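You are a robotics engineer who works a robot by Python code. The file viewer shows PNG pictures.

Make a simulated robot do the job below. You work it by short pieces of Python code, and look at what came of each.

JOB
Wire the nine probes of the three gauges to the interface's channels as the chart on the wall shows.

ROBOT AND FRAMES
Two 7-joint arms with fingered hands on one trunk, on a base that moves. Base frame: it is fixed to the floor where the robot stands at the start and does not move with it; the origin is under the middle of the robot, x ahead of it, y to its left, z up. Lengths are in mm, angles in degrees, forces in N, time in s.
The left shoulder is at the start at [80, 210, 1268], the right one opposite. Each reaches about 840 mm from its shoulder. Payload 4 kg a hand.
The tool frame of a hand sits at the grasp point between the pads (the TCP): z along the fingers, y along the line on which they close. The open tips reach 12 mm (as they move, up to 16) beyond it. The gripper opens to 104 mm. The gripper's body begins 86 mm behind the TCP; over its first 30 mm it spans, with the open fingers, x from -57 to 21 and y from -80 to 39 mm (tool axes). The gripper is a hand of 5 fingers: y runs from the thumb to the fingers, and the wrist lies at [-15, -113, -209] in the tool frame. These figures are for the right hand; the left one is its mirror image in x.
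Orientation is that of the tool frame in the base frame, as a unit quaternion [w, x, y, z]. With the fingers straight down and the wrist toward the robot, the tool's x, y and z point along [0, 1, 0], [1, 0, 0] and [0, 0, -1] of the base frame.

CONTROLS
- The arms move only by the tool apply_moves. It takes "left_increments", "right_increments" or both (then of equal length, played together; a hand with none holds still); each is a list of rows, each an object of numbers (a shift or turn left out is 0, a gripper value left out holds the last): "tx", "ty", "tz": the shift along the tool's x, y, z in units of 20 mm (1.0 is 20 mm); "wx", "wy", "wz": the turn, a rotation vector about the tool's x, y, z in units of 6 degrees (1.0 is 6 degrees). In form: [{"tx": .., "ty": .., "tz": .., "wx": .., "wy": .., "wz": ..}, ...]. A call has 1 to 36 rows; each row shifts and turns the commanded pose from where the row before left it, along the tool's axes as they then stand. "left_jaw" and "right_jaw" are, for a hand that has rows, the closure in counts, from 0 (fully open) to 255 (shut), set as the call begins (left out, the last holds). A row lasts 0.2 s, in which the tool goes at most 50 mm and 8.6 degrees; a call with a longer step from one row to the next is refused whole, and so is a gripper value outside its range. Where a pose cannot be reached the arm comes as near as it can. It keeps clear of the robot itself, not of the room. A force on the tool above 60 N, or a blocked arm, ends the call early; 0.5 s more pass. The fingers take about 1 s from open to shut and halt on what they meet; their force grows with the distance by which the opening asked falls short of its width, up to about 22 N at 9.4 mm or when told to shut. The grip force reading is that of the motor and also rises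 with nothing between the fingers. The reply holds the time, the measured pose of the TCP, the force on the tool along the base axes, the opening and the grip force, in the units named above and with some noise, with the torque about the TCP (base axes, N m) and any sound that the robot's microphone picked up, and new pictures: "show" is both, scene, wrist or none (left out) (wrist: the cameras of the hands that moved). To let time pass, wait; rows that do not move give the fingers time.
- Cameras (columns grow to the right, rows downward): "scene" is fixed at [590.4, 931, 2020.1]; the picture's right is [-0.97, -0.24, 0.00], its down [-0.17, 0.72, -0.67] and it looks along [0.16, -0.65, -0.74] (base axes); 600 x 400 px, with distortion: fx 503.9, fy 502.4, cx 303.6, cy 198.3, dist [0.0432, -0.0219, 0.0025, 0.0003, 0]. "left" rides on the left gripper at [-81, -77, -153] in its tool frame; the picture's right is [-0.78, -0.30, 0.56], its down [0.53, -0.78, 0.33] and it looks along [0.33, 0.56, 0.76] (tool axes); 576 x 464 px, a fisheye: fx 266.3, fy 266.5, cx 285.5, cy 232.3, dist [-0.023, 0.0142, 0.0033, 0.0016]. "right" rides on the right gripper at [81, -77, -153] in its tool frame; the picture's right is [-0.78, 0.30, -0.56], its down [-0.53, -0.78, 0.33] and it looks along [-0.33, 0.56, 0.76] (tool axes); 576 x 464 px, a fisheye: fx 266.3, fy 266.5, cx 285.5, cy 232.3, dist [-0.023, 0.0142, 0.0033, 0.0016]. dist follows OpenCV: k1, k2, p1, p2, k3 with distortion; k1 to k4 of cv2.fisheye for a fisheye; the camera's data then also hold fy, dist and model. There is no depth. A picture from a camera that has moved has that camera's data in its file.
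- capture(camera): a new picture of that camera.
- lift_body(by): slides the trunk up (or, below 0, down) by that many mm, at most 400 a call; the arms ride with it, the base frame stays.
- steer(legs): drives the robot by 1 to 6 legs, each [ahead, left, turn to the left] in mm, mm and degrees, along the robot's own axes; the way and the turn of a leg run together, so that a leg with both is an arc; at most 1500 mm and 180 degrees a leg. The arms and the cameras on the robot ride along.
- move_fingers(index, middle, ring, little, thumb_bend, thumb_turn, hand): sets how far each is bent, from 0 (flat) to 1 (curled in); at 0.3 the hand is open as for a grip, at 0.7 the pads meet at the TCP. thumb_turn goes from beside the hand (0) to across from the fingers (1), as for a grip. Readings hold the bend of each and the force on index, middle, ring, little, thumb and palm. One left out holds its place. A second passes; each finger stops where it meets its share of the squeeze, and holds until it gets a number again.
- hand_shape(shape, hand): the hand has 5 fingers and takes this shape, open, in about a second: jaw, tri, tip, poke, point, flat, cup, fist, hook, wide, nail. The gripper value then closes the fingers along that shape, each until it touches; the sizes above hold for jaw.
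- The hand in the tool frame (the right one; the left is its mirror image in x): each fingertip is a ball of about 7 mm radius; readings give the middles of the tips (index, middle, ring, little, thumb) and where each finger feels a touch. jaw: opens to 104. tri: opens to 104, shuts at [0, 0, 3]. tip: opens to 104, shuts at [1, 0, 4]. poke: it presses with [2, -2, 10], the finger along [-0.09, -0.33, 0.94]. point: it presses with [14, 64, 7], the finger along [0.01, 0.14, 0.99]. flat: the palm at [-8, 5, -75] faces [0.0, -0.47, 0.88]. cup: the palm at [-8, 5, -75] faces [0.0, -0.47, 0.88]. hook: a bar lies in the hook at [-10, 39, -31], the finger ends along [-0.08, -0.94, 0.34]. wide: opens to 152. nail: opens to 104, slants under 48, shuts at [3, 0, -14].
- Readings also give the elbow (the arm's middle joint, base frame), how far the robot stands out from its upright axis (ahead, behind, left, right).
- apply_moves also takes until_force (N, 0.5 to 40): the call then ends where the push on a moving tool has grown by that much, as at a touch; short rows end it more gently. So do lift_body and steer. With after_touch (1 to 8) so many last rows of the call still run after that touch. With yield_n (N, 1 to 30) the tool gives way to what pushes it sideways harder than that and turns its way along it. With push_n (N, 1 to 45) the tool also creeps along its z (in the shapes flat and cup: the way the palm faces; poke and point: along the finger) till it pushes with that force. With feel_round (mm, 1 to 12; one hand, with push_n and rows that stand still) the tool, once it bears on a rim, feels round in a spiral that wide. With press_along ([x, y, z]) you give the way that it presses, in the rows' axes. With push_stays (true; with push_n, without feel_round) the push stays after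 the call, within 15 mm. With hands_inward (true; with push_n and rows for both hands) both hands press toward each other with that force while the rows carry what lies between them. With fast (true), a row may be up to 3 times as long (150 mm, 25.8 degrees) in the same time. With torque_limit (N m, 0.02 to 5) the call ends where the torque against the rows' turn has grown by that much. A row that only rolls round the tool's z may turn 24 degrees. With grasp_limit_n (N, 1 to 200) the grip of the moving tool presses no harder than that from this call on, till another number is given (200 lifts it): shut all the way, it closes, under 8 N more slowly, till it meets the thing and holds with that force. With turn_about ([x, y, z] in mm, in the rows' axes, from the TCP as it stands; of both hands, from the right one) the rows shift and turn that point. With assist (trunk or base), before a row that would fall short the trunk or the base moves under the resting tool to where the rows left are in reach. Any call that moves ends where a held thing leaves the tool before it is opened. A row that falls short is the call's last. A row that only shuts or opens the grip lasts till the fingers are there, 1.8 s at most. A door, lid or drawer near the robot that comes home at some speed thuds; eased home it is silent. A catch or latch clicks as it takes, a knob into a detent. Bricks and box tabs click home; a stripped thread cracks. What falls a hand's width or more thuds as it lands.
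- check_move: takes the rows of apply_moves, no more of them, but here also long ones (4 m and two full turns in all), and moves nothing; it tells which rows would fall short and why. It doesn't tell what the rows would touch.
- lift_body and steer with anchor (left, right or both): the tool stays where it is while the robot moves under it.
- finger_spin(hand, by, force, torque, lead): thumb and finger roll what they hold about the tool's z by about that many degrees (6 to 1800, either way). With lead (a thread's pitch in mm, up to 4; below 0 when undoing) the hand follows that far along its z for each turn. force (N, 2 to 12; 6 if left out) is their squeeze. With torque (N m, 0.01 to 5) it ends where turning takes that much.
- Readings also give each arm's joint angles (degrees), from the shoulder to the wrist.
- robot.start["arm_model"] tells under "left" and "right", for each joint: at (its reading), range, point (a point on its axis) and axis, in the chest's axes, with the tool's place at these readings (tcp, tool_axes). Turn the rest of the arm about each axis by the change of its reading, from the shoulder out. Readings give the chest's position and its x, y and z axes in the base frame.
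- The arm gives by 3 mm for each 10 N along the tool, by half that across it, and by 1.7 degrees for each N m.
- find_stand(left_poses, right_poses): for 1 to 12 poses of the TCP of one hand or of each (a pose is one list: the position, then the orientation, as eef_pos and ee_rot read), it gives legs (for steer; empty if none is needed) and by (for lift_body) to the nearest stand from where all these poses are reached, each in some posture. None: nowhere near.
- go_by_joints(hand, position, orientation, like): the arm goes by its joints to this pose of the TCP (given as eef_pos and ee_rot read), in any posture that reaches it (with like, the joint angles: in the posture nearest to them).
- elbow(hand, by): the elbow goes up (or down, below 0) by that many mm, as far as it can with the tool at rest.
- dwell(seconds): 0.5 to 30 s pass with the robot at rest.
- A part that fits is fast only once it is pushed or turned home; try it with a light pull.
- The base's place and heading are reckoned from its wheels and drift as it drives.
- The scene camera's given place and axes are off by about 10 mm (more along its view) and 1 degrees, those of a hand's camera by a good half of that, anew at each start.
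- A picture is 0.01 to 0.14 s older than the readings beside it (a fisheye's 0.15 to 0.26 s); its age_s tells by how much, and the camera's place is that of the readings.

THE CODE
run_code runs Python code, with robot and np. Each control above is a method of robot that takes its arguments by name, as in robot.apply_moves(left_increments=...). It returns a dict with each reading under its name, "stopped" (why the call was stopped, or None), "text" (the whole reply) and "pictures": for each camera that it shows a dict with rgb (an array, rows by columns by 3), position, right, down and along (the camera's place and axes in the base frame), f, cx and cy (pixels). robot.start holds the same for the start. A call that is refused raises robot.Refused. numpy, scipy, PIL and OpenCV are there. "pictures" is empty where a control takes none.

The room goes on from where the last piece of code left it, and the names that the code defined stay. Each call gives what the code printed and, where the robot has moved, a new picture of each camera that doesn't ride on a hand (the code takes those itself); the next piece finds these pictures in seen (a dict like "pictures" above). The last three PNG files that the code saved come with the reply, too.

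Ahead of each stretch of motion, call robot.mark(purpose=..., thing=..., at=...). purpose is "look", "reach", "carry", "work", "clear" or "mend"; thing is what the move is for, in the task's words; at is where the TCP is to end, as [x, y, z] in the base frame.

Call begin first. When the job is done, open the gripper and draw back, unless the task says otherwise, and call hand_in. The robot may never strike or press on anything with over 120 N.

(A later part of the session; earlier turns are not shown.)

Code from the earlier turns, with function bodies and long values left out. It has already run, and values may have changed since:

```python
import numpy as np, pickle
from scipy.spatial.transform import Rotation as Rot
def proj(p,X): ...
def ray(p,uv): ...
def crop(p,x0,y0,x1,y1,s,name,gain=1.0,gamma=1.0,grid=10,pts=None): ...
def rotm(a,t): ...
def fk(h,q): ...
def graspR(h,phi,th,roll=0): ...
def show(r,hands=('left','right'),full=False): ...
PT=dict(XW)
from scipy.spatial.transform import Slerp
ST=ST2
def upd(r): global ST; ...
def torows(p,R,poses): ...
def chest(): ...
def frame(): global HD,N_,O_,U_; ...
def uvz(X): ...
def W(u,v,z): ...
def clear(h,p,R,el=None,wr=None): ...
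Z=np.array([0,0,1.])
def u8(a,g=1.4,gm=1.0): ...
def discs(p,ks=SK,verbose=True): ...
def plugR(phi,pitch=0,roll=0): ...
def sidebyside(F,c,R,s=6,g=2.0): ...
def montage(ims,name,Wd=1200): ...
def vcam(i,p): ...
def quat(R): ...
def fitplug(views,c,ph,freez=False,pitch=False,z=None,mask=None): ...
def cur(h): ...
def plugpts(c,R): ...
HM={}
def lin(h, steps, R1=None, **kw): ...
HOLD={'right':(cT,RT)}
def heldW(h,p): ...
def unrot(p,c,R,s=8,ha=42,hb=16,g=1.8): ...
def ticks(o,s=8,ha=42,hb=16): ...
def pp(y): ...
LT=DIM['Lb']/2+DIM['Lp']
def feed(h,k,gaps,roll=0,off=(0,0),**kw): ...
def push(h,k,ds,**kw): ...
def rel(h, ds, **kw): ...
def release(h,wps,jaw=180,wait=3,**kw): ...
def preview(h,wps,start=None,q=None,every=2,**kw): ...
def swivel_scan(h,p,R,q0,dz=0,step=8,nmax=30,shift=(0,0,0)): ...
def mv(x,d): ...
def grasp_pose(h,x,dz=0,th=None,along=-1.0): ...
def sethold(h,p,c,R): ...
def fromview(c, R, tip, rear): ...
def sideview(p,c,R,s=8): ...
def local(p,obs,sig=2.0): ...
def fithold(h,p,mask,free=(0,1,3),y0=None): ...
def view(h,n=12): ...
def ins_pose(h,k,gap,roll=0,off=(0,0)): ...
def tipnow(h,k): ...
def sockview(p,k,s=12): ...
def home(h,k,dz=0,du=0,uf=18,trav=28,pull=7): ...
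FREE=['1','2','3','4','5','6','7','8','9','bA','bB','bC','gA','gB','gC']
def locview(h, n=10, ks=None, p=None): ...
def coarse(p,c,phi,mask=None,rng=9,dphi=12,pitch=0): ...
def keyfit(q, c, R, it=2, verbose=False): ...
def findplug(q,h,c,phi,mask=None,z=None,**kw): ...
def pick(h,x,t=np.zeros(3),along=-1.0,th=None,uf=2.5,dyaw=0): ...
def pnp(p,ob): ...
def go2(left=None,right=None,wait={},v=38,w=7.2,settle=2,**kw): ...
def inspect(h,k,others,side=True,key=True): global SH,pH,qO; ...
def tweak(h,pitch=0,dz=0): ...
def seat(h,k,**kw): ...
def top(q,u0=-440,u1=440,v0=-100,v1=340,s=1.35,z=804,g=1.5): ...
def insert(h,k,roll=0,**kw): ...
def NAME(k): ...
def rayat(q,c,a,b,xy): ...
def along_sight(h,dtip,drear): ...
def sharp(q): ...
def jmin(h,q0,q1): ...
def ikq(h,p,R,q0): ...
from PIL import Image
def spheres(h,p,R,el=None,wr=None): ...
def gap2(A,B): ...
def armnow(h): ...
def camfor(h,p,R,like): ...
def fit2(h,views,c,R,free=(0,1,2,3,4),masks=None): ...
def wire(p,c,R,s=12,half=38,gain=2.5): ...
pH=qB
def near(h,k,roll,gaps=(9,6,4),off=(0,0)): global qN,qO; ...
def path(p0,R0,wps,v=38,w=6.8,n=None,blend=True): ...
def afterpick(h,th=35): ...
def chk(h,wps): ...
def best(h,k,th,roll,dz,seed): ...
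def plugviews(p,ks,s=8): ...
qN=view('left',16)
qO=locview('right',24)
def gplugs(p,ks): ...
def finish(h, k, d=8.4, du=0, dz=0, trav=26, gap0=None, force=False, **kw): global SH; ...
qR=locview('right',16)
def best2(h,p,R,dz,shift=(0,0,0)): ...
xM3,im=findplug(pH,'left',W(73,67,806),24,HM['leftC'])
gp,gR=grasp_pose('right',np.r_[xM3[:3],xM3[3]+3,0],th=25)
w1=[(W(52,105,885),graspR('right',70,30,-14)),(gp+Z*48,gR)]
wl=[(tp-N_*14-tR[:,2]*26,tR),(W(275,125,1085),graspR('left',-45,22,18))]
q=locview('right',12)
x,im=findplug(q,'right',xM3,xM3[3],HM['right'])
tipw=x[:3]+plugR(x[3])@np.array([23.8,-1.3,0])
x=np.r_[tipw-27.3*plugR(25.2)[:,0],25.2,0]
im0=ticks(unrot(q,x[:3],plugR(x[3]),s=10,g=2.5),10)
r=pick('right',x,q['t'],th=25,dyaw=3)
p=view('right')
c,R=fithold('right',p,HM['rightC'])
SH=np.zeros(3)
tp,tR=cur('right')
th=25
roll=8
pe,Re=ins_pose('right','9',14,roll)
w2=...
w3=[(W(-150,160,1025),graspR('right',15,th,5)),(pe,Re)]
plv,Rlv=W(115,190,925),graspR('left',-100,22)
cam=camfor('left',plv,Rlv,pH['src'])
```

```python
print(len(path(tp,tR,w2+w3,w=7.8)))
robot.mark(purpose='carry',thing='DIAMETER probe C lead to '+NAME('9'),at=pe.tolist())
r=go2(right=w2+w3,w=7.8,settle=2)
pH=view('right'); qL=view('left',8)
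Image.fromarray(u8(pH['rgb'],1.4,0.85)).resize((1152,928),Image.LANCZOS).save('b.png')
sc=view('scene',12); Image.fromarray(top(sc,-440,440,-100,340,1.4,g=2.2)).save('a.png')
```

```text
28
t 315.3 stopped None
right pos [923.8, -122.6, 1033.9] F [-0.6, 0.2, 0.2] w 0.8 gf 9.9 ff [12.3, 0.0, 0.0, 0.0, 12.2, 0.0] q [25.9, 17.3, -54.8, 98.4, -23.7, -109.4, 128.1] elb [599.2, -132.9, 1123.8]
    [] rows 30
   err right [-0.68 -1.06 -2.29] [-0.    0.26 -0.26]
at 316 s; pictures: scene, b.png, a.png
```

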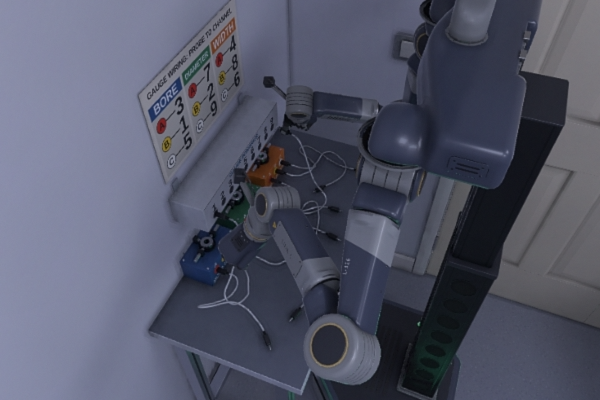

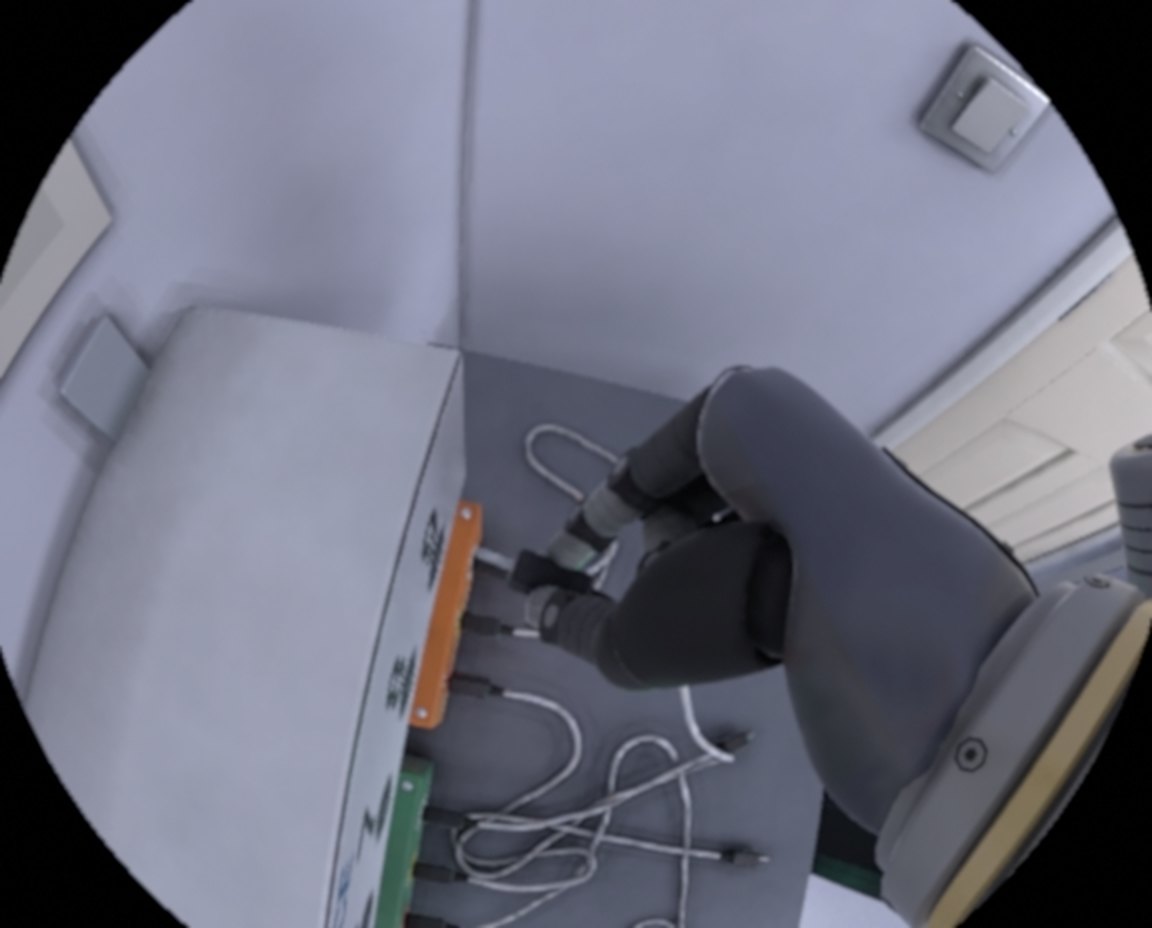

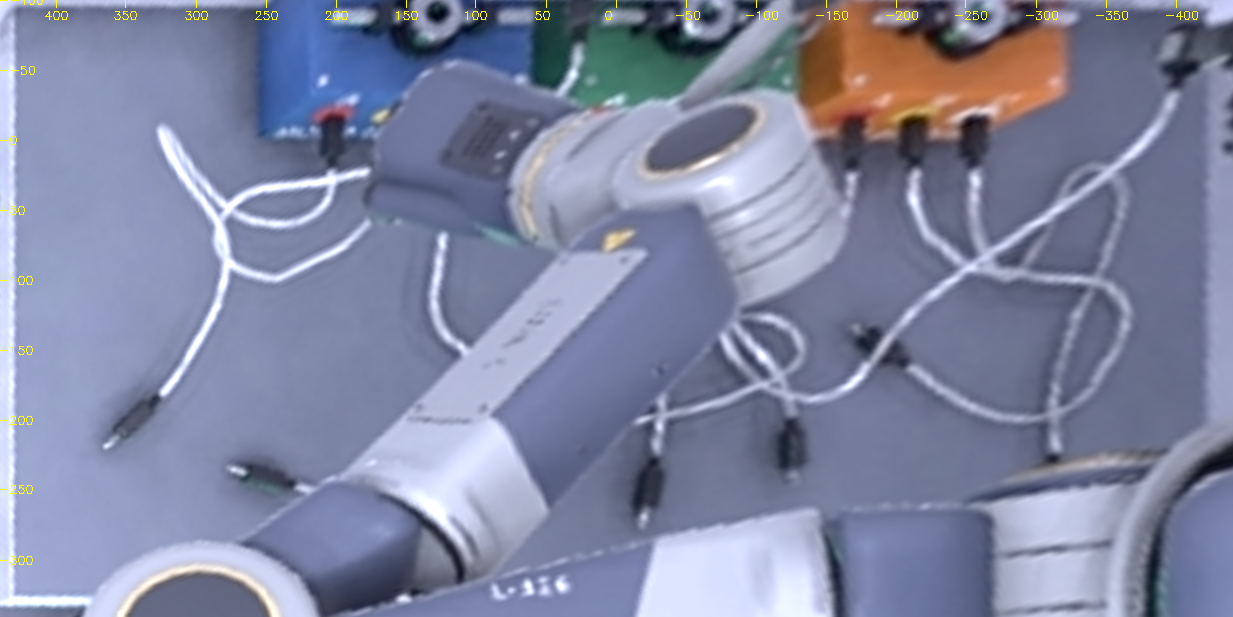

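```python
plv,Rlv=W(65,140,888),graspR('left',-135,25,-22)
cam=camfor('left',plv,Rlv,qL['src']); print(uvz(cam['position']),proj(cam,np.array([PT['9']-N_*20,PT['5']])),clear('left',plv,Rlv))
def jpath2(h,q1,n=10,q0=None):
    C,Rc=chest(); q0=np.array(ST[h+'_joint angles']) if q0 is None else q0; O=armnow('left' if h=='right' else 'right')
    for t in np.linspace(0,1,n+1):
        x,R,P_,A=fk(h,q0+(q1-q0)*t); P_=P_@Rc.T+C; x=Rc@x+C
        print('  ',round(t,2),uvz(x)[0].round(),'elb',uvz(P_[3])[0].round(),'wr',uvz(P_[5])[0].round(),clear(h,x,Rc@R,P_[3],P_[5]),round(gap2(O,spheres(h,x,Rc@R,P_[3],P_[5]))))
res=swivel_scan('left',plv,Rlv,ikq('left',plv,Rlv,np.array([30,25,-90,80,30,-45,10.]))[0],step=10,nmax=12)
for m,q_,el,wr in res[::2]: print(round(m),q_.round(),uvz(el)[0].round())
```

```text
[[ 141.11  251.94 1019.42]] [[299.25  56.6 ]
 [183.66  92.88]] (83, 'table', 0)
-32 [   5.   66. -179.   76.  119.   67.   16.] [ 264.  144. 1308.]
-24 [  16.   65. -171.   76.  108.   58.   11.] [ 318.  156. 1303.]
-16 [  27.   63. -163.   76.   97.   49.    9.] [ 367.  180. 1292.]
-9 [  37.   59. -156.   76.   85.   39.    8.] [ 404.  214. 1275.]
-2 [  46.   55. -149.   76.   72.   31.   11.] [ 429.  251. 1256.]
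2 [  53.   51. -145.   76.   57.   24.   18.] [ 441.  285. 1239.]
6 [  59.   48. -141.   76.   41.   20.   27.] [ 445.  312. 1225.]
8 [  63.   46. -139.   76.   26.   18.   38.] [ 445.  333. 1213.]
10 [  67.   43. -137.   76.   10.   17.   49.] [ 443.  351. 1204.]
11 [  71.   41. -136.   76.   -6.   17.   61.] [ 439.  368. 1195.]
13 [  75.   38. -134.   76.  -21.   18.   73.] [ 433.  385. 1186.]
14 [  79.   35. -133.   76.  -37.   20.   84.] [ 423.  403. 1176.]
16 [  85.   32. -131.   76.  -52.   23.   93.] [ 409.  424. 1164.]
at 316 s; pictures: none, as the robot has not moved
```

```python
res=swivel_scan('left',plv,Rlv,ikq('left',plv,Rlv,np.array([20,15,-80,75,60,-25,10.]))[0],step=10,nmax=12)
for m,q_,el,wr in res[::2]: print(round(m),q_.round(),uvz(el)[0].round())
pm,Rm=W(150,235,975),graspR('left',-105,24,-5)
res2=swivel_scan('left',pm,Rm,ikq('left',pm,Rm,np.array([30,15,-70,110,20,-45,40.]))[0],step=10,nmax=10)
for m,q_,el,wr in res2[::2]: print('  mid',round(m),q_.round(),uvz(el)[0].round())
```

```text
-88 [ 195.   10. -188.   76.   71.  -59.  -78.] [ 224.  495. 1120.]
-72 [ 179.   10. -176.   76.   74.  -56.  -77.] [ 239.  496. 1120.]
-57 [ 164.   10. -165.   76.   77.  -54.  -76.] [ 255.  496. 1121.]
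-41 [ 148.   12. -153.   76.   81.  -50.  -75.] [ 274.  495. 1122.]
-25 [ 132.   14. -143.   76.   86.  -46.  -74.] [ 296.  491. 1125.]
-10 [ 117.   17. -135.   76.   93.  -41.  -74.] [ 326.  482. 1130.]
4 [ 103.   22. -131.   76.  103.  -34.  -76.] [ 360.  466. 1140.]
15 [  92.   28. -130.   76.  116.  -27.  -80.] [ 391.  443. 1153.]
16 [  84.   32. -131.   76.  131.  -22.  -88.] [ 412.  420. 1166.]
14 [  78.   36. -133.   76.  146.  -19.  -98.] [ 425.  399. 1178.]
2 [  74.   39. -134.   76.  162.  -17. -110.] [ 434.  381. 1187.]
-14 [  70.   41. -136.   76.  178.  -17. -121.] [ 440.  365. 1196.]
-29 [  66.   44. -137.   76.  193.  -17. -133.] [ 443.  348. 1205.]
  mid 5 [102. -55. -20. 118.  23. -92. -93.] [ -14.  378. 1257.]
  mid 15 [ 88. -51. -18. 118.  30. -86. -82.] [  -7.  439. 1240.]
  mid 18 [ 74. -48. -16. 118.  36. -80. -72.] [  15.  497. 1225.]
  mid 21 [ 59. -45. -12. 118.  41. -73. -63.] [  48.  547. 1214.]
  mid 23 [ 43. -43.  -8. 118.  44. -65. -55.] [  91.  587. 1207.]
  mid 24 [ 28. -42.  -3. 118.  47. -58. -46.] [ 140.  617. 1204.]
  mid 24 [ 13. -42.   2. 118.  48. -50. -38.] [ 193.  636. 1204.]
  mid 23 [ -2. -43.   7. 118.  47. -43. -28.] [ 248.  644. 1207.]
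  mid 21 [-17. -45.  12. 118.  45. -36. -17.] [ 301.  641. 1213.]
  mid 19 [-29. -47.  15. 118.  40. -29.  -4.] [ 349.  629. 1221.]
  mid 17 [-39. -49.  17. 118.  32. -25.  10.] [ 387.  612. 1230.]
at 316 s; pictures: none, as the robot has not moved
```

```python
a=crop(qR,110,40,270,260,4,None,gain=1.5,gamma=0.85,grid=20); b=crop(sc,190,250,280,355,8.38,None,gain=2.0,gamma=0.9,grid=10)
n=min(a.shape[0],b.shape[0]); Image.fromarray(np.hstack([a[:n],b[:n]])).save('a.png')
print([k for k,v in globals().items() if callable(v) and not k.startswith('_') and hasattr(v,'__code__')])
```

```text
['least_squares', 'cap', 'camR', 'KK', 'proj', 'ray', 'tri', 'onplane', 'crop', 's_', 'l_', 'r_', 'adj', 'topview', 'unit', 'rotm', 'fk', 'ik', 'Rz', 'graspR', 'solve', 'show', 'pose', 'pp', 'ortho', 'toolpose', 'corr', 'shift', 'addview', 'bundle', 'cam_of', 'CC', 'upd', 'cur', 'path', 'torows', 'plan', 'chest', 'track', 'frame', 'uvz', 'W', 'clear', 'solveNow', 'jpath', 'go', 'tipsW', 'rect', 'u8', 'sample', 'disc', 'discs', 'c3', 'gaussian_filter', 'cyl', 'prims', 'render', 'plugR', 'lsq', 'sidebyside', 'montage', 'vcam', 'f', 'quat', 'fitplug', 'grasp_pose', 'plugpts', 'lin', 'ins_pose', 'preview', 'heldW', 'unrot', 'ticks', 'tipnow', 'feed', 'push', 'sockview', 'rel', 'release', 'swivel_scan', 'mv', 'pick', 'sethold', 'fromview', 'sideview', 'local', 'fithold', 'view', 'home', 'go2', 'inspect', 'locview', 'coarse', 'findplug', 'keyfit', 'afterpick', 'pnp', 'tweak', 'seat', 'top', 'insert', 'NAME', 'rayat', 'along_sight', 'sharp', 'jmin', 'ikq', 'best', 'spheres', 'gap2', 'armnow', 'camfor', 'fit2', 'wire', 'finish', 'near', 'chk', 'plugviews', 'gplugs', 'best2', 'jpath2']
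at 316 s; pictures: a.png
```

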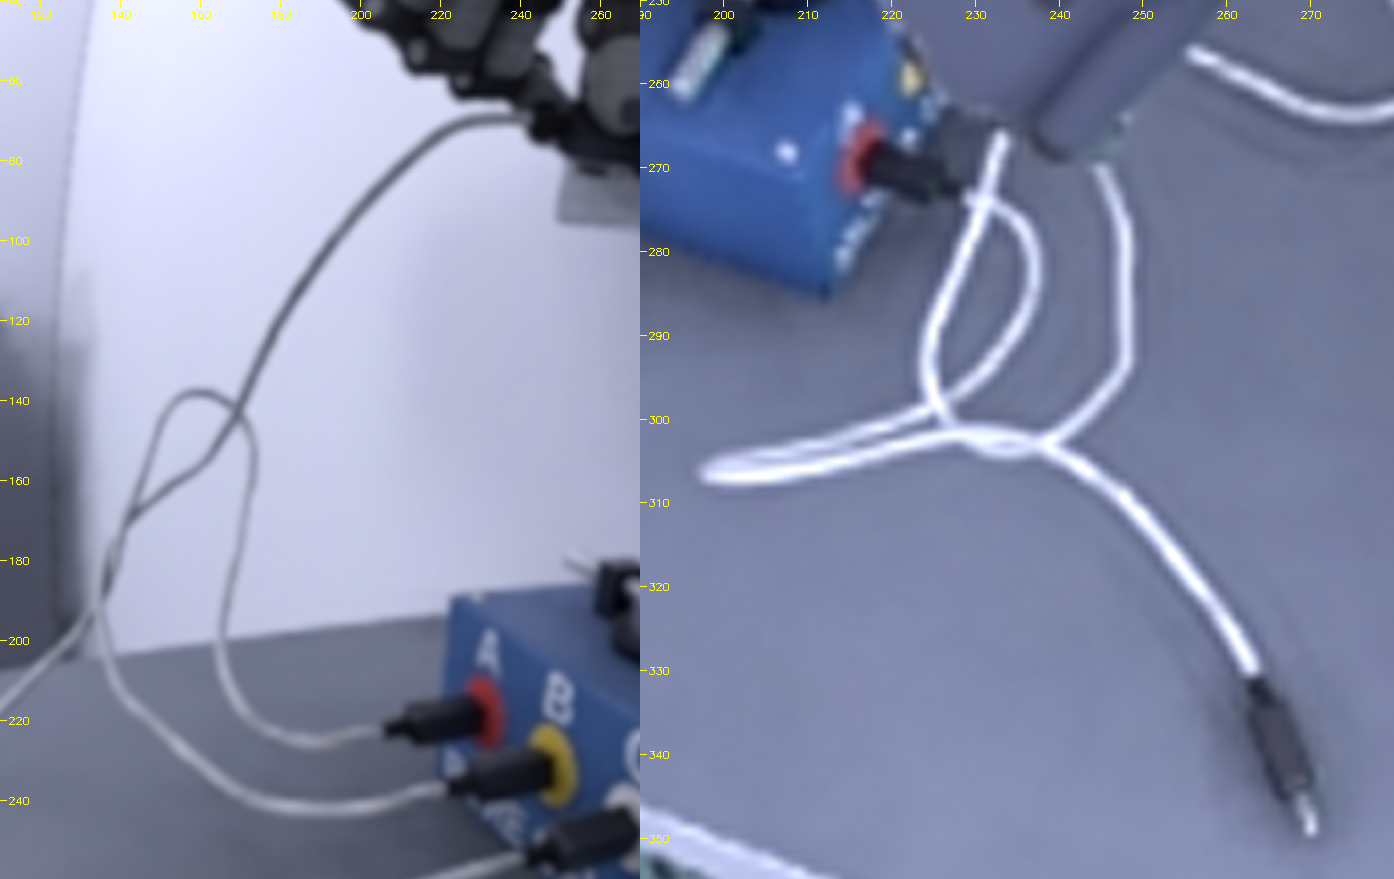

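```python
def arc3(pa,A,pb,B):
    B=np.array(B,float); t=np.linspace(0,len(B)-1,200); Bd=np.c_[np.interp(t,range(len(B)),B[:,0]),np.interp(t,range(len(B)),B[:,1])]; out=[]
    rb=np.array([np.ravel(ray(pb,b)) for b in Bd])[:,-3:]
    for a in A:
        ra=np.ravel(ray(pa,np.array(a,float)))[-3:]; n=np.cross(ra,rb); d=(n@(pb['position']-pa['position']))/np.linalg.norm(n,axis=1); j=np.abs(d).argmin()
        s=np.linalg.lstsq(np.c_[ra,-rb[j]],pb['position']-pa['position'],rcond=None)[0]; X=pa['position']+s[0]*ra; out.append(X); print(a,uvz(X)[0].round(),round(d[j],1))
    return np.array(out)
A1=arc3(qR,[(220,73),(200,94),(180,121),(169,143),(161,156)],sc,[(234,255),(233,266),(231,275),(226,287),(224.5,293),(225,298),(228,302)])
A2=arc3(qR,[(143,168),(136,190),(141,215),(170,240)],sc,[(228,302),(234,304),(240,302),(248,293),(248,278),(245,270),(240,262)])
A3=arc3(qR,[(159,138)],sc,[(197,306.5),(200,306.5)])
```

```text
(220, 73) [ 225.   38. 1028.] 62.8
(200, 94) [ 235.   55. 1001.] 32.2
(180, 121) [239.  74. 968.] -0.0
(169, 143) [265.  78. 938.] 0.2
(161, 156) [303.  77. 914.] -0.1
(143, 168) [253. 113. 912.] 0.2
(136, 190) [271. 120. 880.] 0.0
(141, 215) [263. 116. 848.] -2.9
(170, 240) [280.  70. 793.] 0.1
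(159, 138) [381.  61. 929.] -11.9
at 316 s; pictures: none, as the robot has not moved
```

```python
def dens(P,n=8):
    P=np.array(P,float); return np.vstack([np.linspace(P[i],P[i+1],n) for i in range(len(P)-1)])
ARC={'L1':dens([W(176,37,1029),W(195,55,1024),W(239,74,968),W(270,85,925),W(265,118,880),W(230,105,835),W(180,40,842)]),'L2':dens([W(265,118,880),W(330,90,915),W(380,65,925),W(300,65,860),W(222,45,840)])}
def arcgap(h,wps,start=None,**kw):
    p0,R0=cur(h) if start is None else start; out={}
    for k,Pn in ARC.items(): out[k]=round(min(gap2(spheres(h,p,R),(Pn,np.full(len(Pn),2.))) for p,R in path(p0,R0,wps,**kw)))
    return out
for wl in ([(W(165,135,1060),graspR('left',-85,24,5)),(W(90,140,970),graspR('left',-120,25,-12)),(plv,Rlv)],
           [(W(190,150,1040),graspR('left',-95,24,10)),(W(100,145,960),graspR('left',-128,25,-5)),(plv,Rlv)]):
    print(chk('left',wl),arcgap('left',wl)); qq=preview('left',wl,every=3)
    print(chk('left',wl+[(W(-22,250,852),graspR('left',-190,25)),(W(-22,250,808),graspR('left',-190,25))]))
```

```text
every row is in reach {'L1': 51, 'L2': 97}
[ 266.  129. 1082.] [  88.   65. -114.  127.   33.  -72.  109.] 0.0 [ 624.  612. 1292.] (117, 'iface', 0)
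[ 212.  132. 1074.] [  84.   63. -120.  129.   24.  -64.  102.] 0.0 [ 644.  607. 1287.] (97, 'iface', 1)
[ 163.  135. 1059.] [  79.   62. -126.  126.   16.  -54.   93.] 0.0 [ 668.  600. 1283.] (95, 'iface', 1)
[ 121.  138. 1022.] [  78.   59. -135.  117.    4.  -33.   85.] 0.0 [ 670.  592. 1269.] (97, 'iface', 6)
[ 86. 140. 961.] [  76.   52. -138.  100.   -5.   -9.   76.] 0.0 [ 676.  570. 1238.] (94, 'iface', 6)
[ 65. 140. 888.] [  72.   40. -135.   76.  -11.   17.   66.] 0.0 [ 672.  528. 1191.] (83, 'table', 0)
every row is in reach
every row is in reach
every row is in reach {'L1': 38, 'L2': 97}
[ 272.  130. 1081.] [  89.   66. -114.  127.   34.  -71.  108.] 0.0 [ 618.  615. 1296.] (121, 'iface', 0)
[ 243.  142. 1071.] [  90.   69. -120.  127.   34.  -57.   94.] 0.0 [ 616.  622. 1314.] (110, 'iface', 1)
[ 206.  149. 1050.] [  85.   70. -125.  123.   34.  -45.   80.] 0.0 [ 643.  621. 1323.] (102, 'iface', 2)
[ 161.  149. 1020.] [  78.   68. -130.  116.   33.  -31.   66.] 0.0 [ 675.  610. 1310.] (95, 'iface', 6)
[108. 146. 971.] [  67.   63. -135.  103.   32.  -13.   53.] 0.0 [ 724.  580. 1287.] (87, 'iface', 6)
[ 70. 141. 901.] [  65.   48. -139.   81.   22.   12.   43.] 0.0 [ 710.  542. 1222.] (93, 'iface', 7)
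[ 65. 140. 888.] [  65.   45. -138.   76.   20.   18.   42.] 0.0 [ 707.  532. 1210.] (83, 'table', 0)
every row is in reach
every row is in reach
at 316 s; pictures: scene
```

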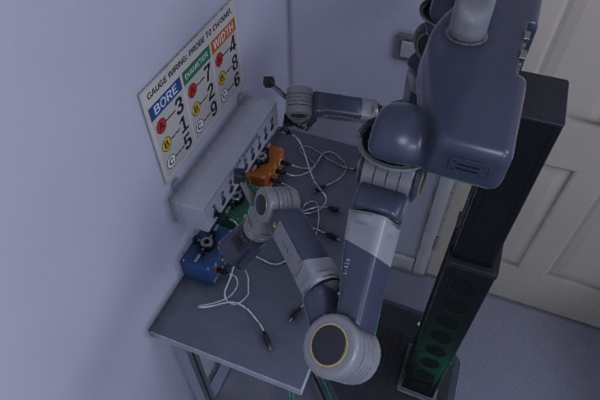

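```python
wl=[(W(165,135,1060),graspR('left',-85,24,5)),(W(90,140,970),graspR('left',-120,25,-12)),(plv,Rlv)]
robot.mark(purpose='reach',thing='free plug of the DIAMETER probe B lead (halting to see the pin at channel 9)',at=plv.tolist())
r=go2(left=wl,w=7.8,settle=2)
inspect('right','9',['7','8','9'])
Image.fromarray(u8(qO['rgb'],1.2,0.9)).resize((1152,928),Image.LANCZOS).save('b.png')
Image.fromarray(gplugs(pH,['oA','oB','gC'])).save('c.png')
```

```text
t 319.5 stopped None
left pos [858.3, 128.5, 889.7] F [0.9, 0.5, 0.2] w 30.4 gf 0.0 ff [0.0, 0.0, 0.0, 0.1, 0.0, 0.0] q [74.6, 38.7, -134.8, 76.7, -18.6, 16.7, 70.7] elb [662.5, 526.2, 1184.3]
    [] rows 17
   err left [-1.29  0.22  0.47] [-0.06  0.06  0.01]
['7', '8', '9'] local shift n,u,z [-0.35  0.76  0.4 ] res [-0.17  0.06  0.13 -0.2   0.03  0.12]
hold change [ 0.28  1.4   0.   -8.49  0.    0.  ]
  span front-rear 36.5
   key-vs-model [ 0.01 -1.38  0.  ] 4.0
hold [-0.25 -1.25  7.77] [ 0.9  -0.01  0.43]
tip [-4.85 14.4  -3.3 ]
left ['2', '3', '4', '5', '6', '7', '8', '9'] local shift n,u,z [ 0.67  0.51 -0.87] res [ 0.    0.19  0.06  0.09  0.07  0.    0.06 -0.07 -0.   -0.07  0.01 -0.11 -0.05 -0.13 -0.18 -0.03]
at 320 s; pictures: scene, a.png, b.png, c.png
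```

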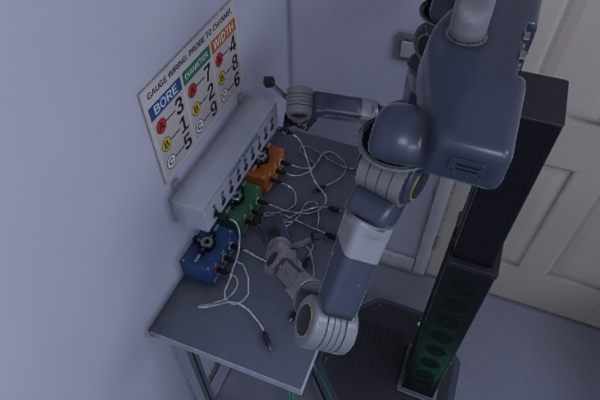

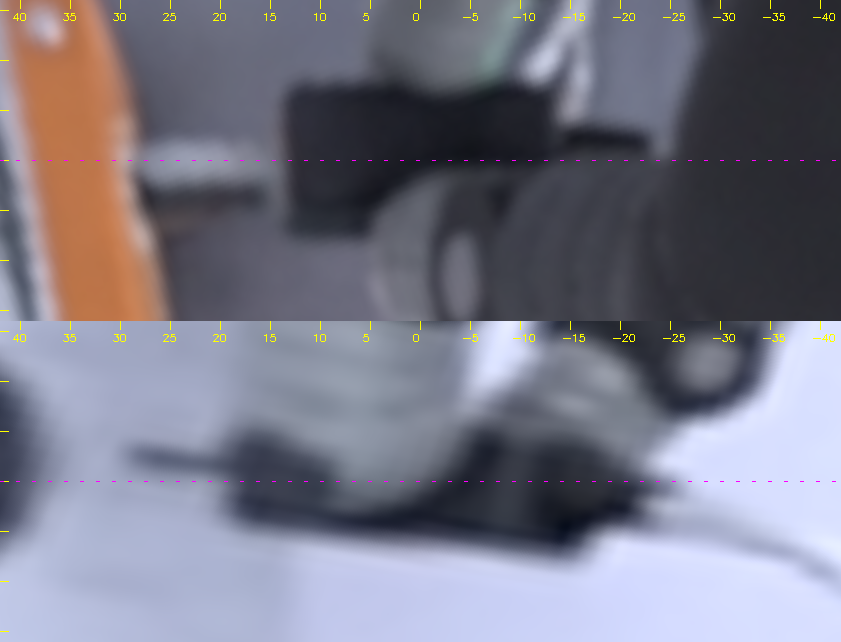

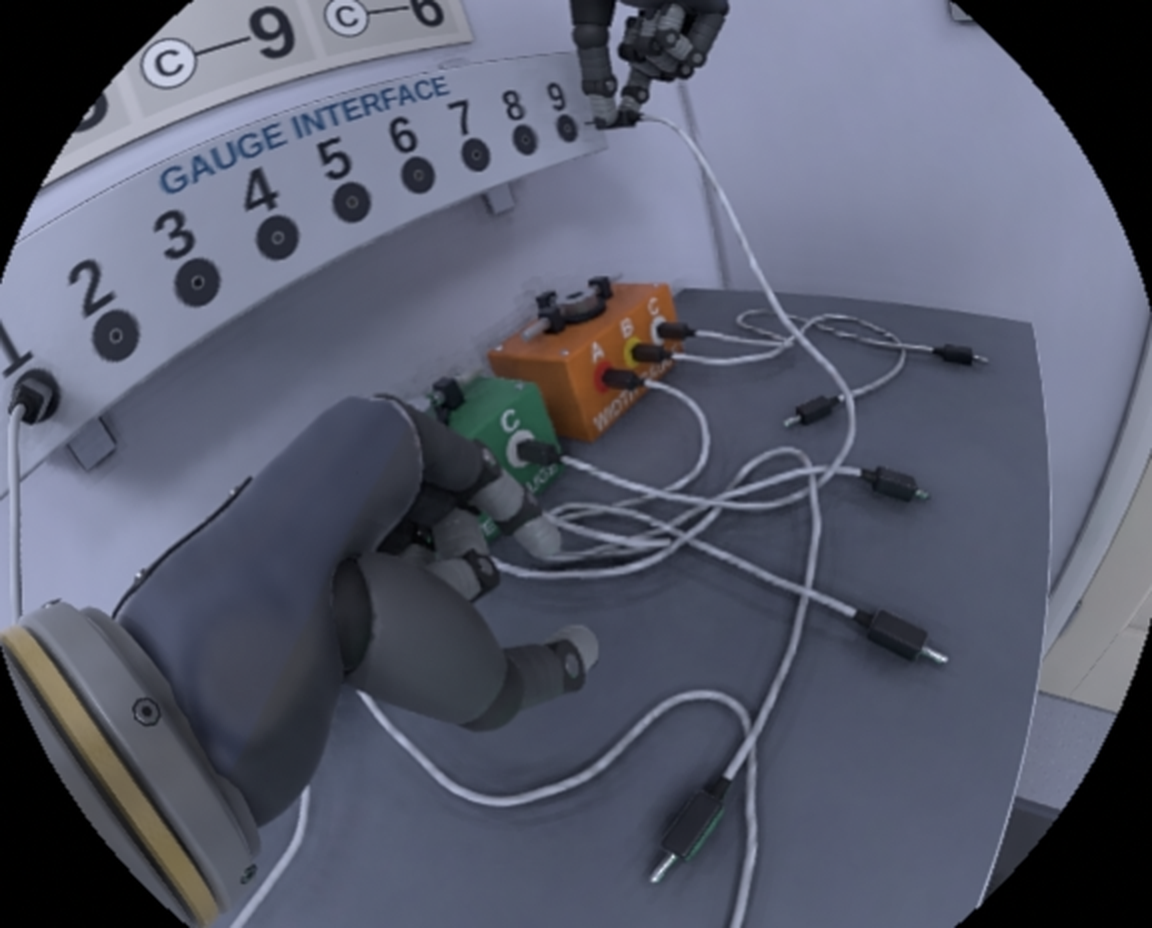

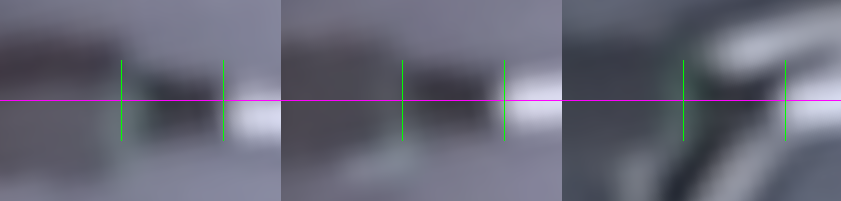

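```python
c,R=heldW('right',pH['src']); print(R[:,0])
along_sight('right',2.6-R[2,0]*LT,-3.3+R[2,0]*23.5); print(tipnow('right','9'))
print(chk('right',[ins_pose('right','9',4,8),ins_pose('right','9',-24,8)]))
def near(h,k,roll,gaps=(10,6.5,4),off=(0,0),gp=None):
    global qN,qO
    robot.mark(purpose='work',thing='push the plug into socket '+NAME(k),at=ins_pose(h,k,-13.7,roll)[0].tolist())
    p,R=cur(h); tgt=[ins_pose(h,k,g,roll,off) for g in gaps]; R1=tgt[0][1]; sl=Slerp([0,1],Rot.from_matrix(np.array([R,R1])))
    cT,RT=HOLD[h]; t0=p+R@(cT+RT[:,0]*LT); t1=tgt[-1][0]+R1@(cT+RT[:,0]*LT); poses=[]
    for a,b in ((0.3,0.35),(0.7,0.8),(1,1),(1,1),(1,1)):
        Ri=sl(b).as_matrix(); d=t1-t0; dn=(d@N_)*N_; poses.append((t0+a*dn+b*(d-dn)-Ri@(cT+RT[:,0]*LT),Ri))
    r=upd(robot.apply_moves(**{h+'_increments':torows(p,R,poses)})); show(r,[h]); print('tip',tipnow(h,k))
    look2(h,k,gp)
def look2(h,k,gp=None):
    global qN,qO
    qN=view(h,16); c,R=heldW(h,qN['src']); qO=locview('left' if h=='right' else 'right',24)
    ims=[ticks(unrot(qN,c,R,s=10,g=2.5),10),sideview(qO,c-SH,plugR(HD),10)]
    if gp: ims.append(gplugs(qN,gp))
    ob=discs(qN,[x for x in FREE if abs(int(x)-int(k))<=2],verbose=False)
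    if len(ob)>=2: print(list(ob),end=' '); t=local(qN,ob); print('tip vs hole by own discs',uvz(c+R[:,0]*LT)[0]-uvz(PT[k]+t)[0])
    montage(ims,'a.png')
near('right','9',8,gp=['oA','oB','gC'])
```

```text
[ 0.96 -0.27 -0.02]
hold [-0.54 -1.05  8.18] [ 0.95 -0.07  0.29]
[-3.98 14.59  0.13]
every row is in reach
t 320.9 stopped None
right pos [934.4, -124.6, 1037.2] F [-1.0, 0.0, -0.9] w 0.9 gf 9.2 ff [12.0, 0.0, 0.0, 0.1, 12.3, 0.1] q [24.5, 23.2, -52.5, 95.7, -16.2, -112.0, 119.2] elb [629.7, -145.9, 1132.1]
tip [-0.08  2.23  0.33]
left ['2', '3', '4', '5', '6', '7', '8', '9'] local shift n,u,z [ 0.11  0.68 -0.94] res [-0.05  0.16  0.06  0.06  0.06 -0.02  0.07 -0.09  0.03 -0.08  0.02 -0.1  -0.05 -0.12 -0.29  0.14]
['7', '8'] local shift n,u,z [-0.02  0.87  1.08] res [-0.08 -0.07  0.09  0.06]
tip vs hole by own discs [-0.26  2.64 -0.26]
at 324 s; pictures: scene, a.png
```

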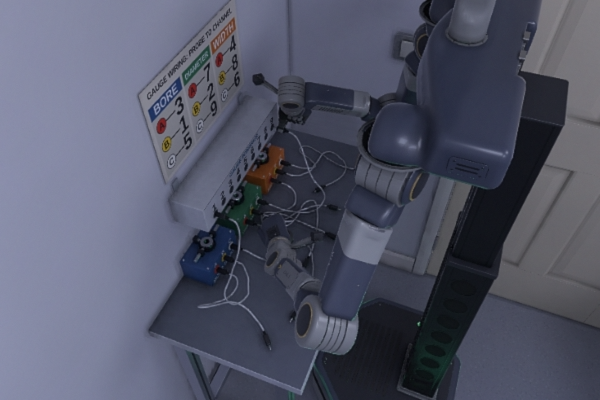

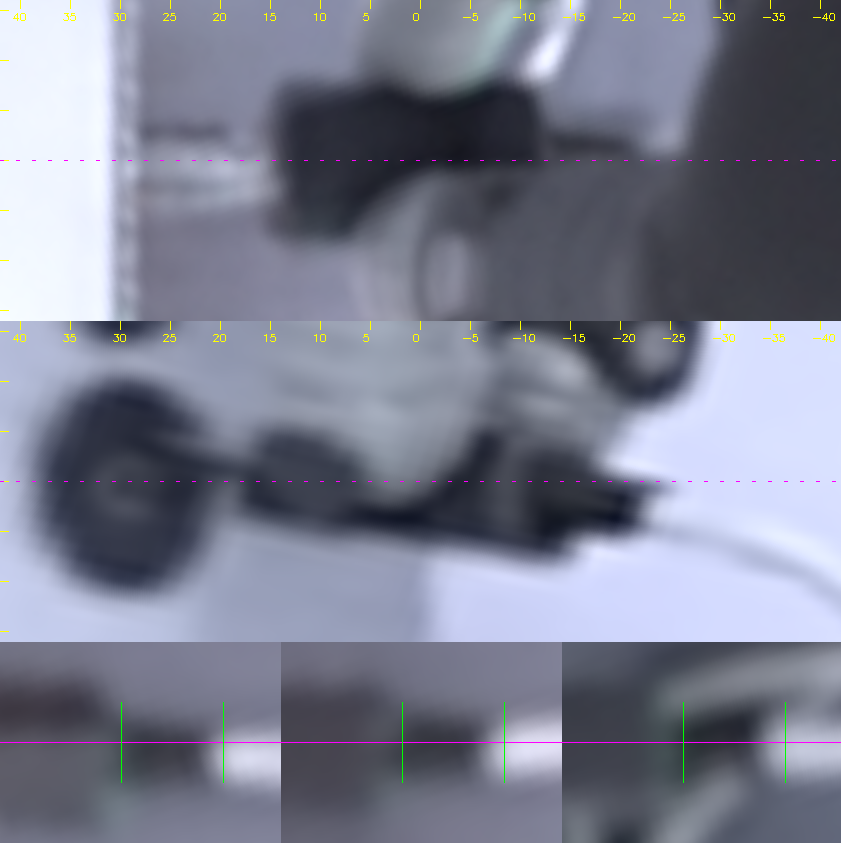

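```python
qOa=qO; qNa=qN
qO=locview('left',12); qN=view('right',12); c,R=heldW('right',qN['src'])
montage([sideview(qOa,c-SH,plugR(HD),10),sideview(qO,c-SH,plugR(HD),10),ticks(unrot(qN,c,R,s=10,g=2.5),10)],'a.png')
r=robot.capture(camera='left'); print({k:v for k,v in r.items() if k!='pictures'})
```

```text
left ['2', '3', '4', '5', '6', '7', '8', '9'] local shift n,u,z [ 0.11  0.68 -0.94] res [-0.05  0.16  0.06  0.06  0.06 -0.02  0.07 -0.09  0.03 -0.09  0.02 -0.1  -0.04 -0.12 -0.29  0.14]
{'stopped': None, 'text': 'taken', 'taken': ''}
at 324 s; pictures: a.png
```

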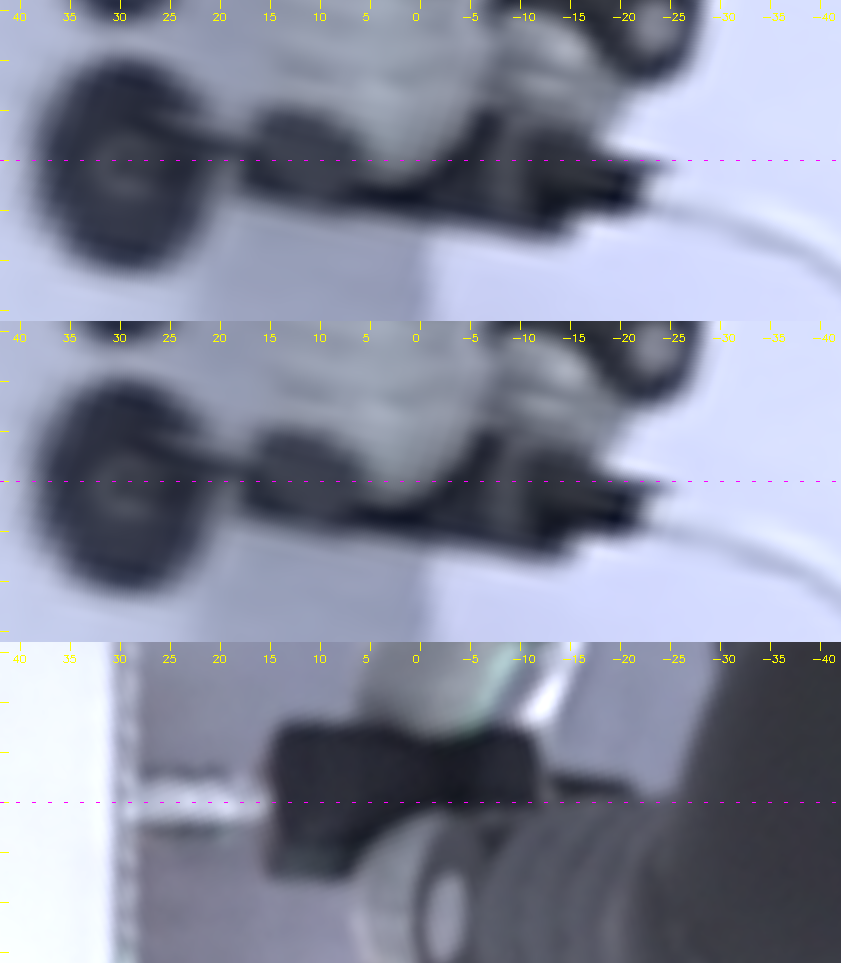

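```python
pH=qN
c,R=heldW('right',qN['src']); sethold('right',qN['src'],c+R[:,0]*1.5,R)
along_sight('right',3.9,-3.4); print(tipnow('right','9'))
p,Rt=cur('right'); cT,RT=HOLD['right']; t0=p+Rt@(cT+RT[:,0]*LT); print('axis',Rt@RT[:,0])
R1=rotm(U_,np.radians(4))@Rt; t1=PT['9']+SH-N_*5.5
poses=[(t0-N_*3-Rt@(cT+RT[:,0]*LT),Rt)]+[(t1-R1@(cT+RT[:,0]*LT),R1)]*3
print('axis after',R1@RT[:,0]); print(chk('right',poses+[(poses[-1][0]+N_*28,R1)]))
robot.mark(purpose='mend',thing='aim the pin at channel 9 anew',at=poses[-1][0].tolist())
r=upd(robot.apply_moves(right_increments=torows(p,Rt,poses)))
fr=[]
for i in range(4): fr.append(view('left',4))
show(r,['right']); print(r['right_fingertips'],tipnow('right','9'))
qN=view('right',12); c,R=heldW('right',qN['src']); qO=locview('left',12)
montage([sideview(dict(f_,position=qO['position']),c-SH,plugR(HD),10) for f_ in (fr[0],fr[2],qO)]+[ticks(unrot(qN,c,R,s=10,g=2.5),10)],'a.png')
```

```text
hold [ 0.89 -1.15  8.62] [ 0.95 -0.07  0.29]
hold [ 1.33 -1.23  8.62] [ 0.98 -0.12  0.16]
[0.81 0.68 4.51]
axis [ 0.99 -0.09  0.14]
axis after [ 0.99 -0.09  0.08]
every row is in reach
t 324.9 stopped None
right pos [931.0, -124.8, 1036.3] F [-0.6, 0.7, 0.0] w 0.0 gf 9.3 ff [11.4, 0.0, 0.1, 0.0, 11.4, 0.0] q [23.1, 25.1, -51.2, 93.8, -13.7, -114.7, 118.0] elb [636.4, -148.2, 1135.1]
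[[2.7, 10.0, 6.4], [-7.4, -2.6, -58.5], [-24.8, -3.9, -66.4], [-37.3, -4.7, -70.7], [0.1, -11.8, 4.0]] [-0.81  5.5  -0.99]
left ['2', '3', '4', '5', '6', '7', '8', '9'] local shift n,u,z [ 0.17  0.66 -0.87] res [-0.05  0.14  0.06  0.05  0.06 -0.02  0.07 -0.07  0.03 -0.1  -0.   -0.09 -0.03 -0.1  -0.22  0.14]
at 325 s; pictures: scene, a.png
```

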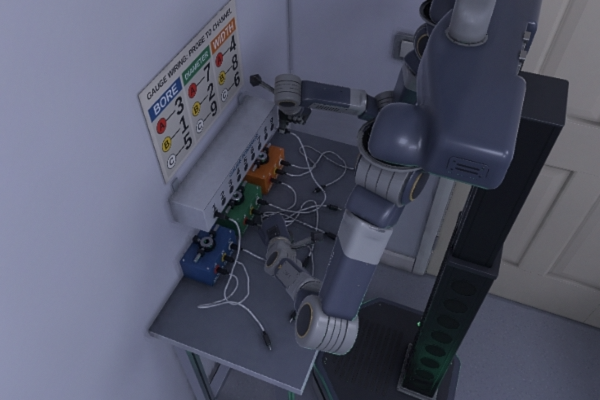

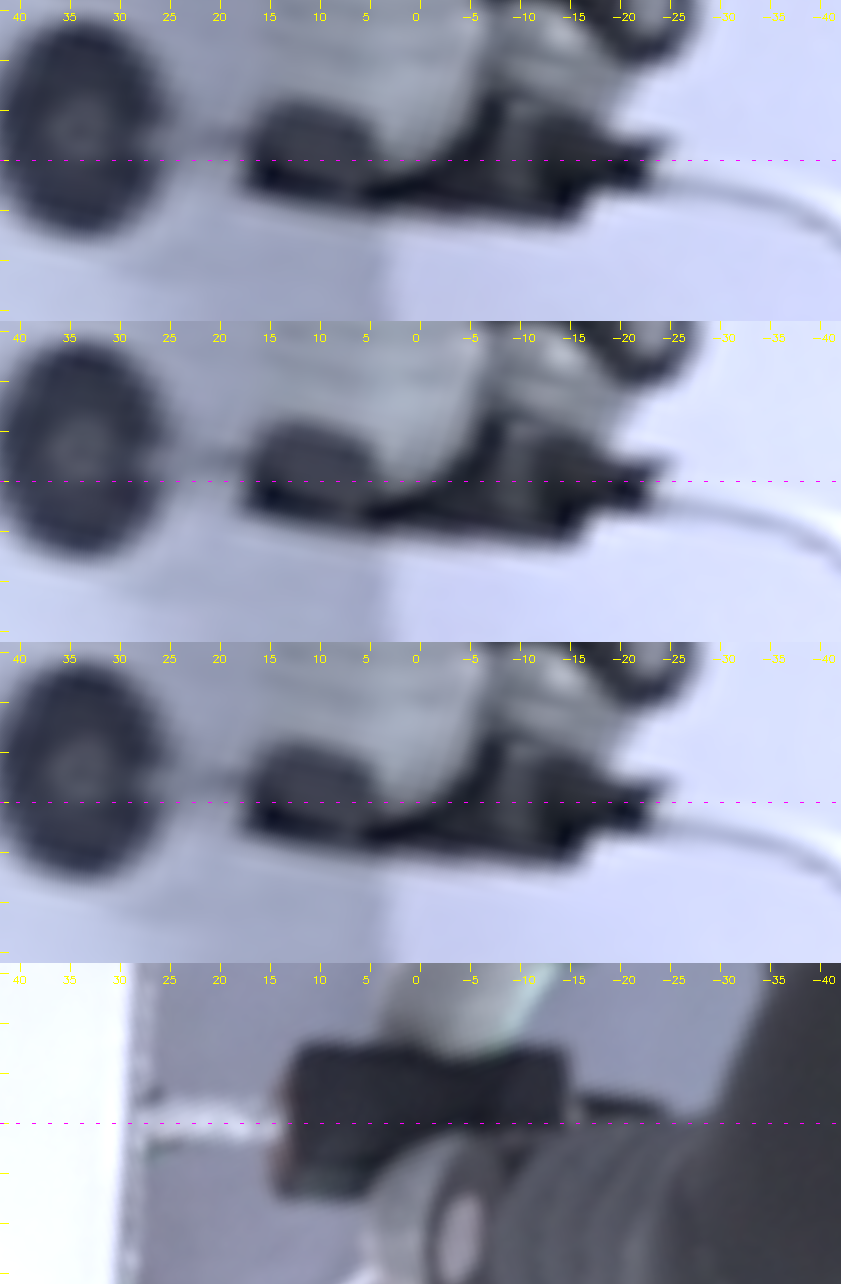

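```python
robot.mark(purpose='work',thing='push the plug into socket '+NAME('9'),at=(cur('right')[0]+N_*22).tolist())
ok=finish('right','9',10.8,du=0.8,dz=0.3,gap0=5.5)
```

```text
t 327.6 stopped stopped in row 8 (right hand): the force on the tool changed by as much as was asked; the commanded pose now lies on the row's line, as far along as the tool got
right pos [939.7, -126.5, 1035.8] F [-1.5, 0.6, -0.8] w 0.1 gf 14.7 ff [16.1, 0.0, 0.0, 0.0, 16.0, 0.1] q [21.9, 26.8, -50.2, 91.8, -12.6, -114.2, 118.3] elb [643.8, -149.9, 1136.3]
   F n,u,z [-1.56  0.41 -0.8 ] tcp [-179.44   27.36 1036.06] ["stopped in row 8 (right hand): the force on the tool changed by as much as was asked; the commanded pose now lies on the row's line, as far along as the tool got"]
gap -3.2094669490265675
t 331.2 stopped None
right pos [954.6, -126.0, 1037.5] F [-8.5, 1.2, 3.3] w 0.0 gf 22.0 ff [23.4, 0.1, 0.1, 0.0, 25.2, 0.0] q [19.4, 29.8, -48.2, 87.7, -10.7, -113.5, 118.8] elb [659.6, -152.2, 1144.8]
   F n,u,z [-8.58  0.16  3.3 ] tcp [-178.14   12.7  1037.74] ['heard: snap']
   tip [  0.49 -17.85   2.16] [-8.44, 1.11, 3.58]
t 332.1 stopped None
right pos [951.6, -126.7, 1036.7] F [3.1, -0.4, 2.5] w 0.0 gf 22.1 ff [24.3, 0.1, 0.0, 0.0, 25.1, 0.0] q [20.1, 28.6, -48.7, 89.3, -11.7, -113.4, 118.6] elb [655.4, -153.1, 1139.9]
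   F n,u,z [ 3.13 -0.02  2.5 ] tcp [-178.23   15.06 1037.  ] []
SNAP
left ['2', '3', '4', '5', '6', '7', '8'] local shift n,u,z [-0.07  0.73 -0.76] res [-0.    0.17  0.09  0.07  0.09 -0.01  0.03 -0.02 -0.03 -0.09 -0.06 -0.1  -0.13 -0.12]
at 332 s; pictures: scene, a.png
```

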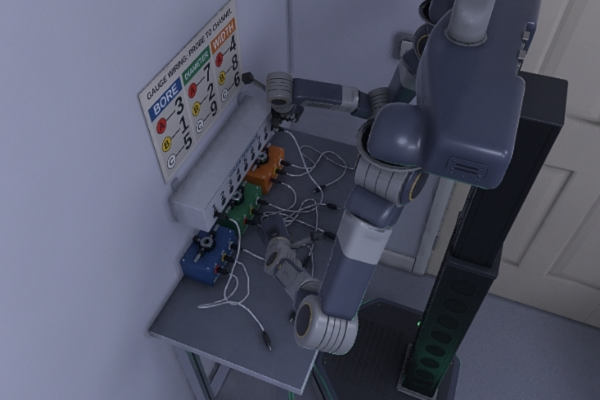

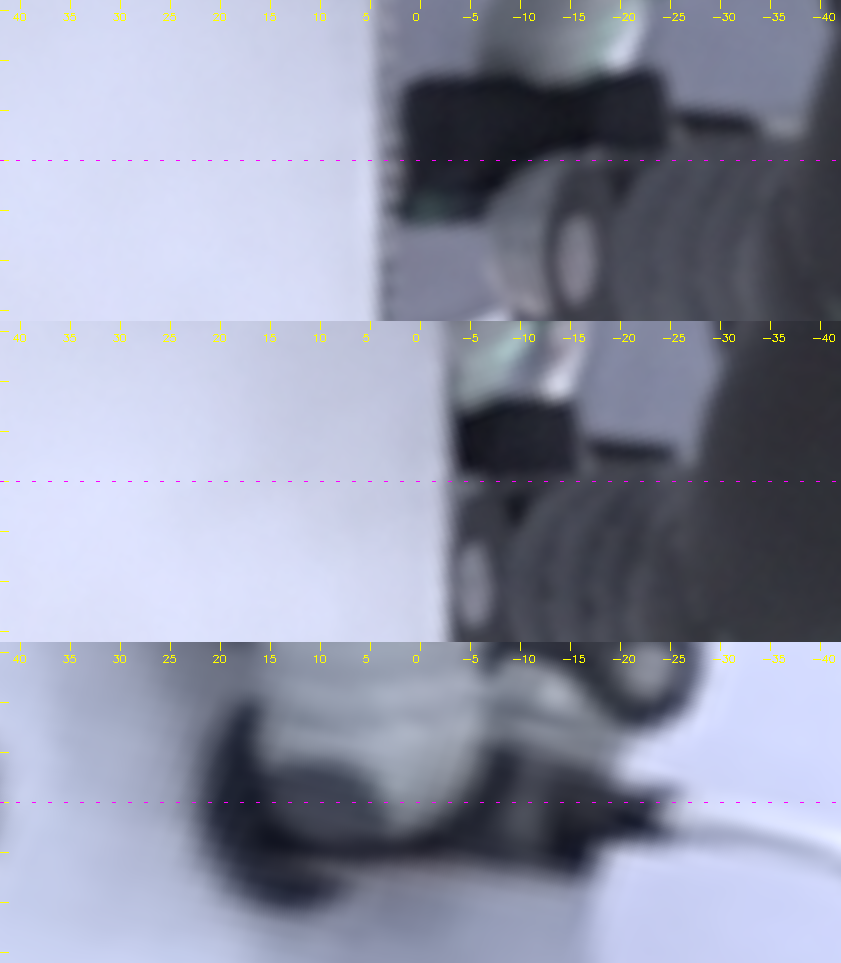

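```python
qL=locview('left',16); sc=view('scene',16); qRr=view('right',12)
a=crop(qL,250,40,490,350,3.4,None,gain=1.4,gamma=0.9,grid=20); b=crop(sc,255,120,345,250,8.1,None,gain=2.2,gamma=0.9,grid=10)
n=min(a.shape[0],b.shape[0]); Image.fromarray(np.hstack([a[:n],b[:n]])).save('a.png')
Image.fromarray(top(qRr,-200,130,0,330,3,g=1.7)).save('b.png')
```

```text
left ['2', '3', '4', '5', '6', '7', '8'] local shift n,u,z [-0.07  0.73 -0.76] res [-0.    0.16  0.09  0.07  0.09 -0.01  0.03 -0.02 -0.03 -0.09 -0.05 -0.1  -0.13 -0.12]
at 332 s; pictures: a.png, b.png
```

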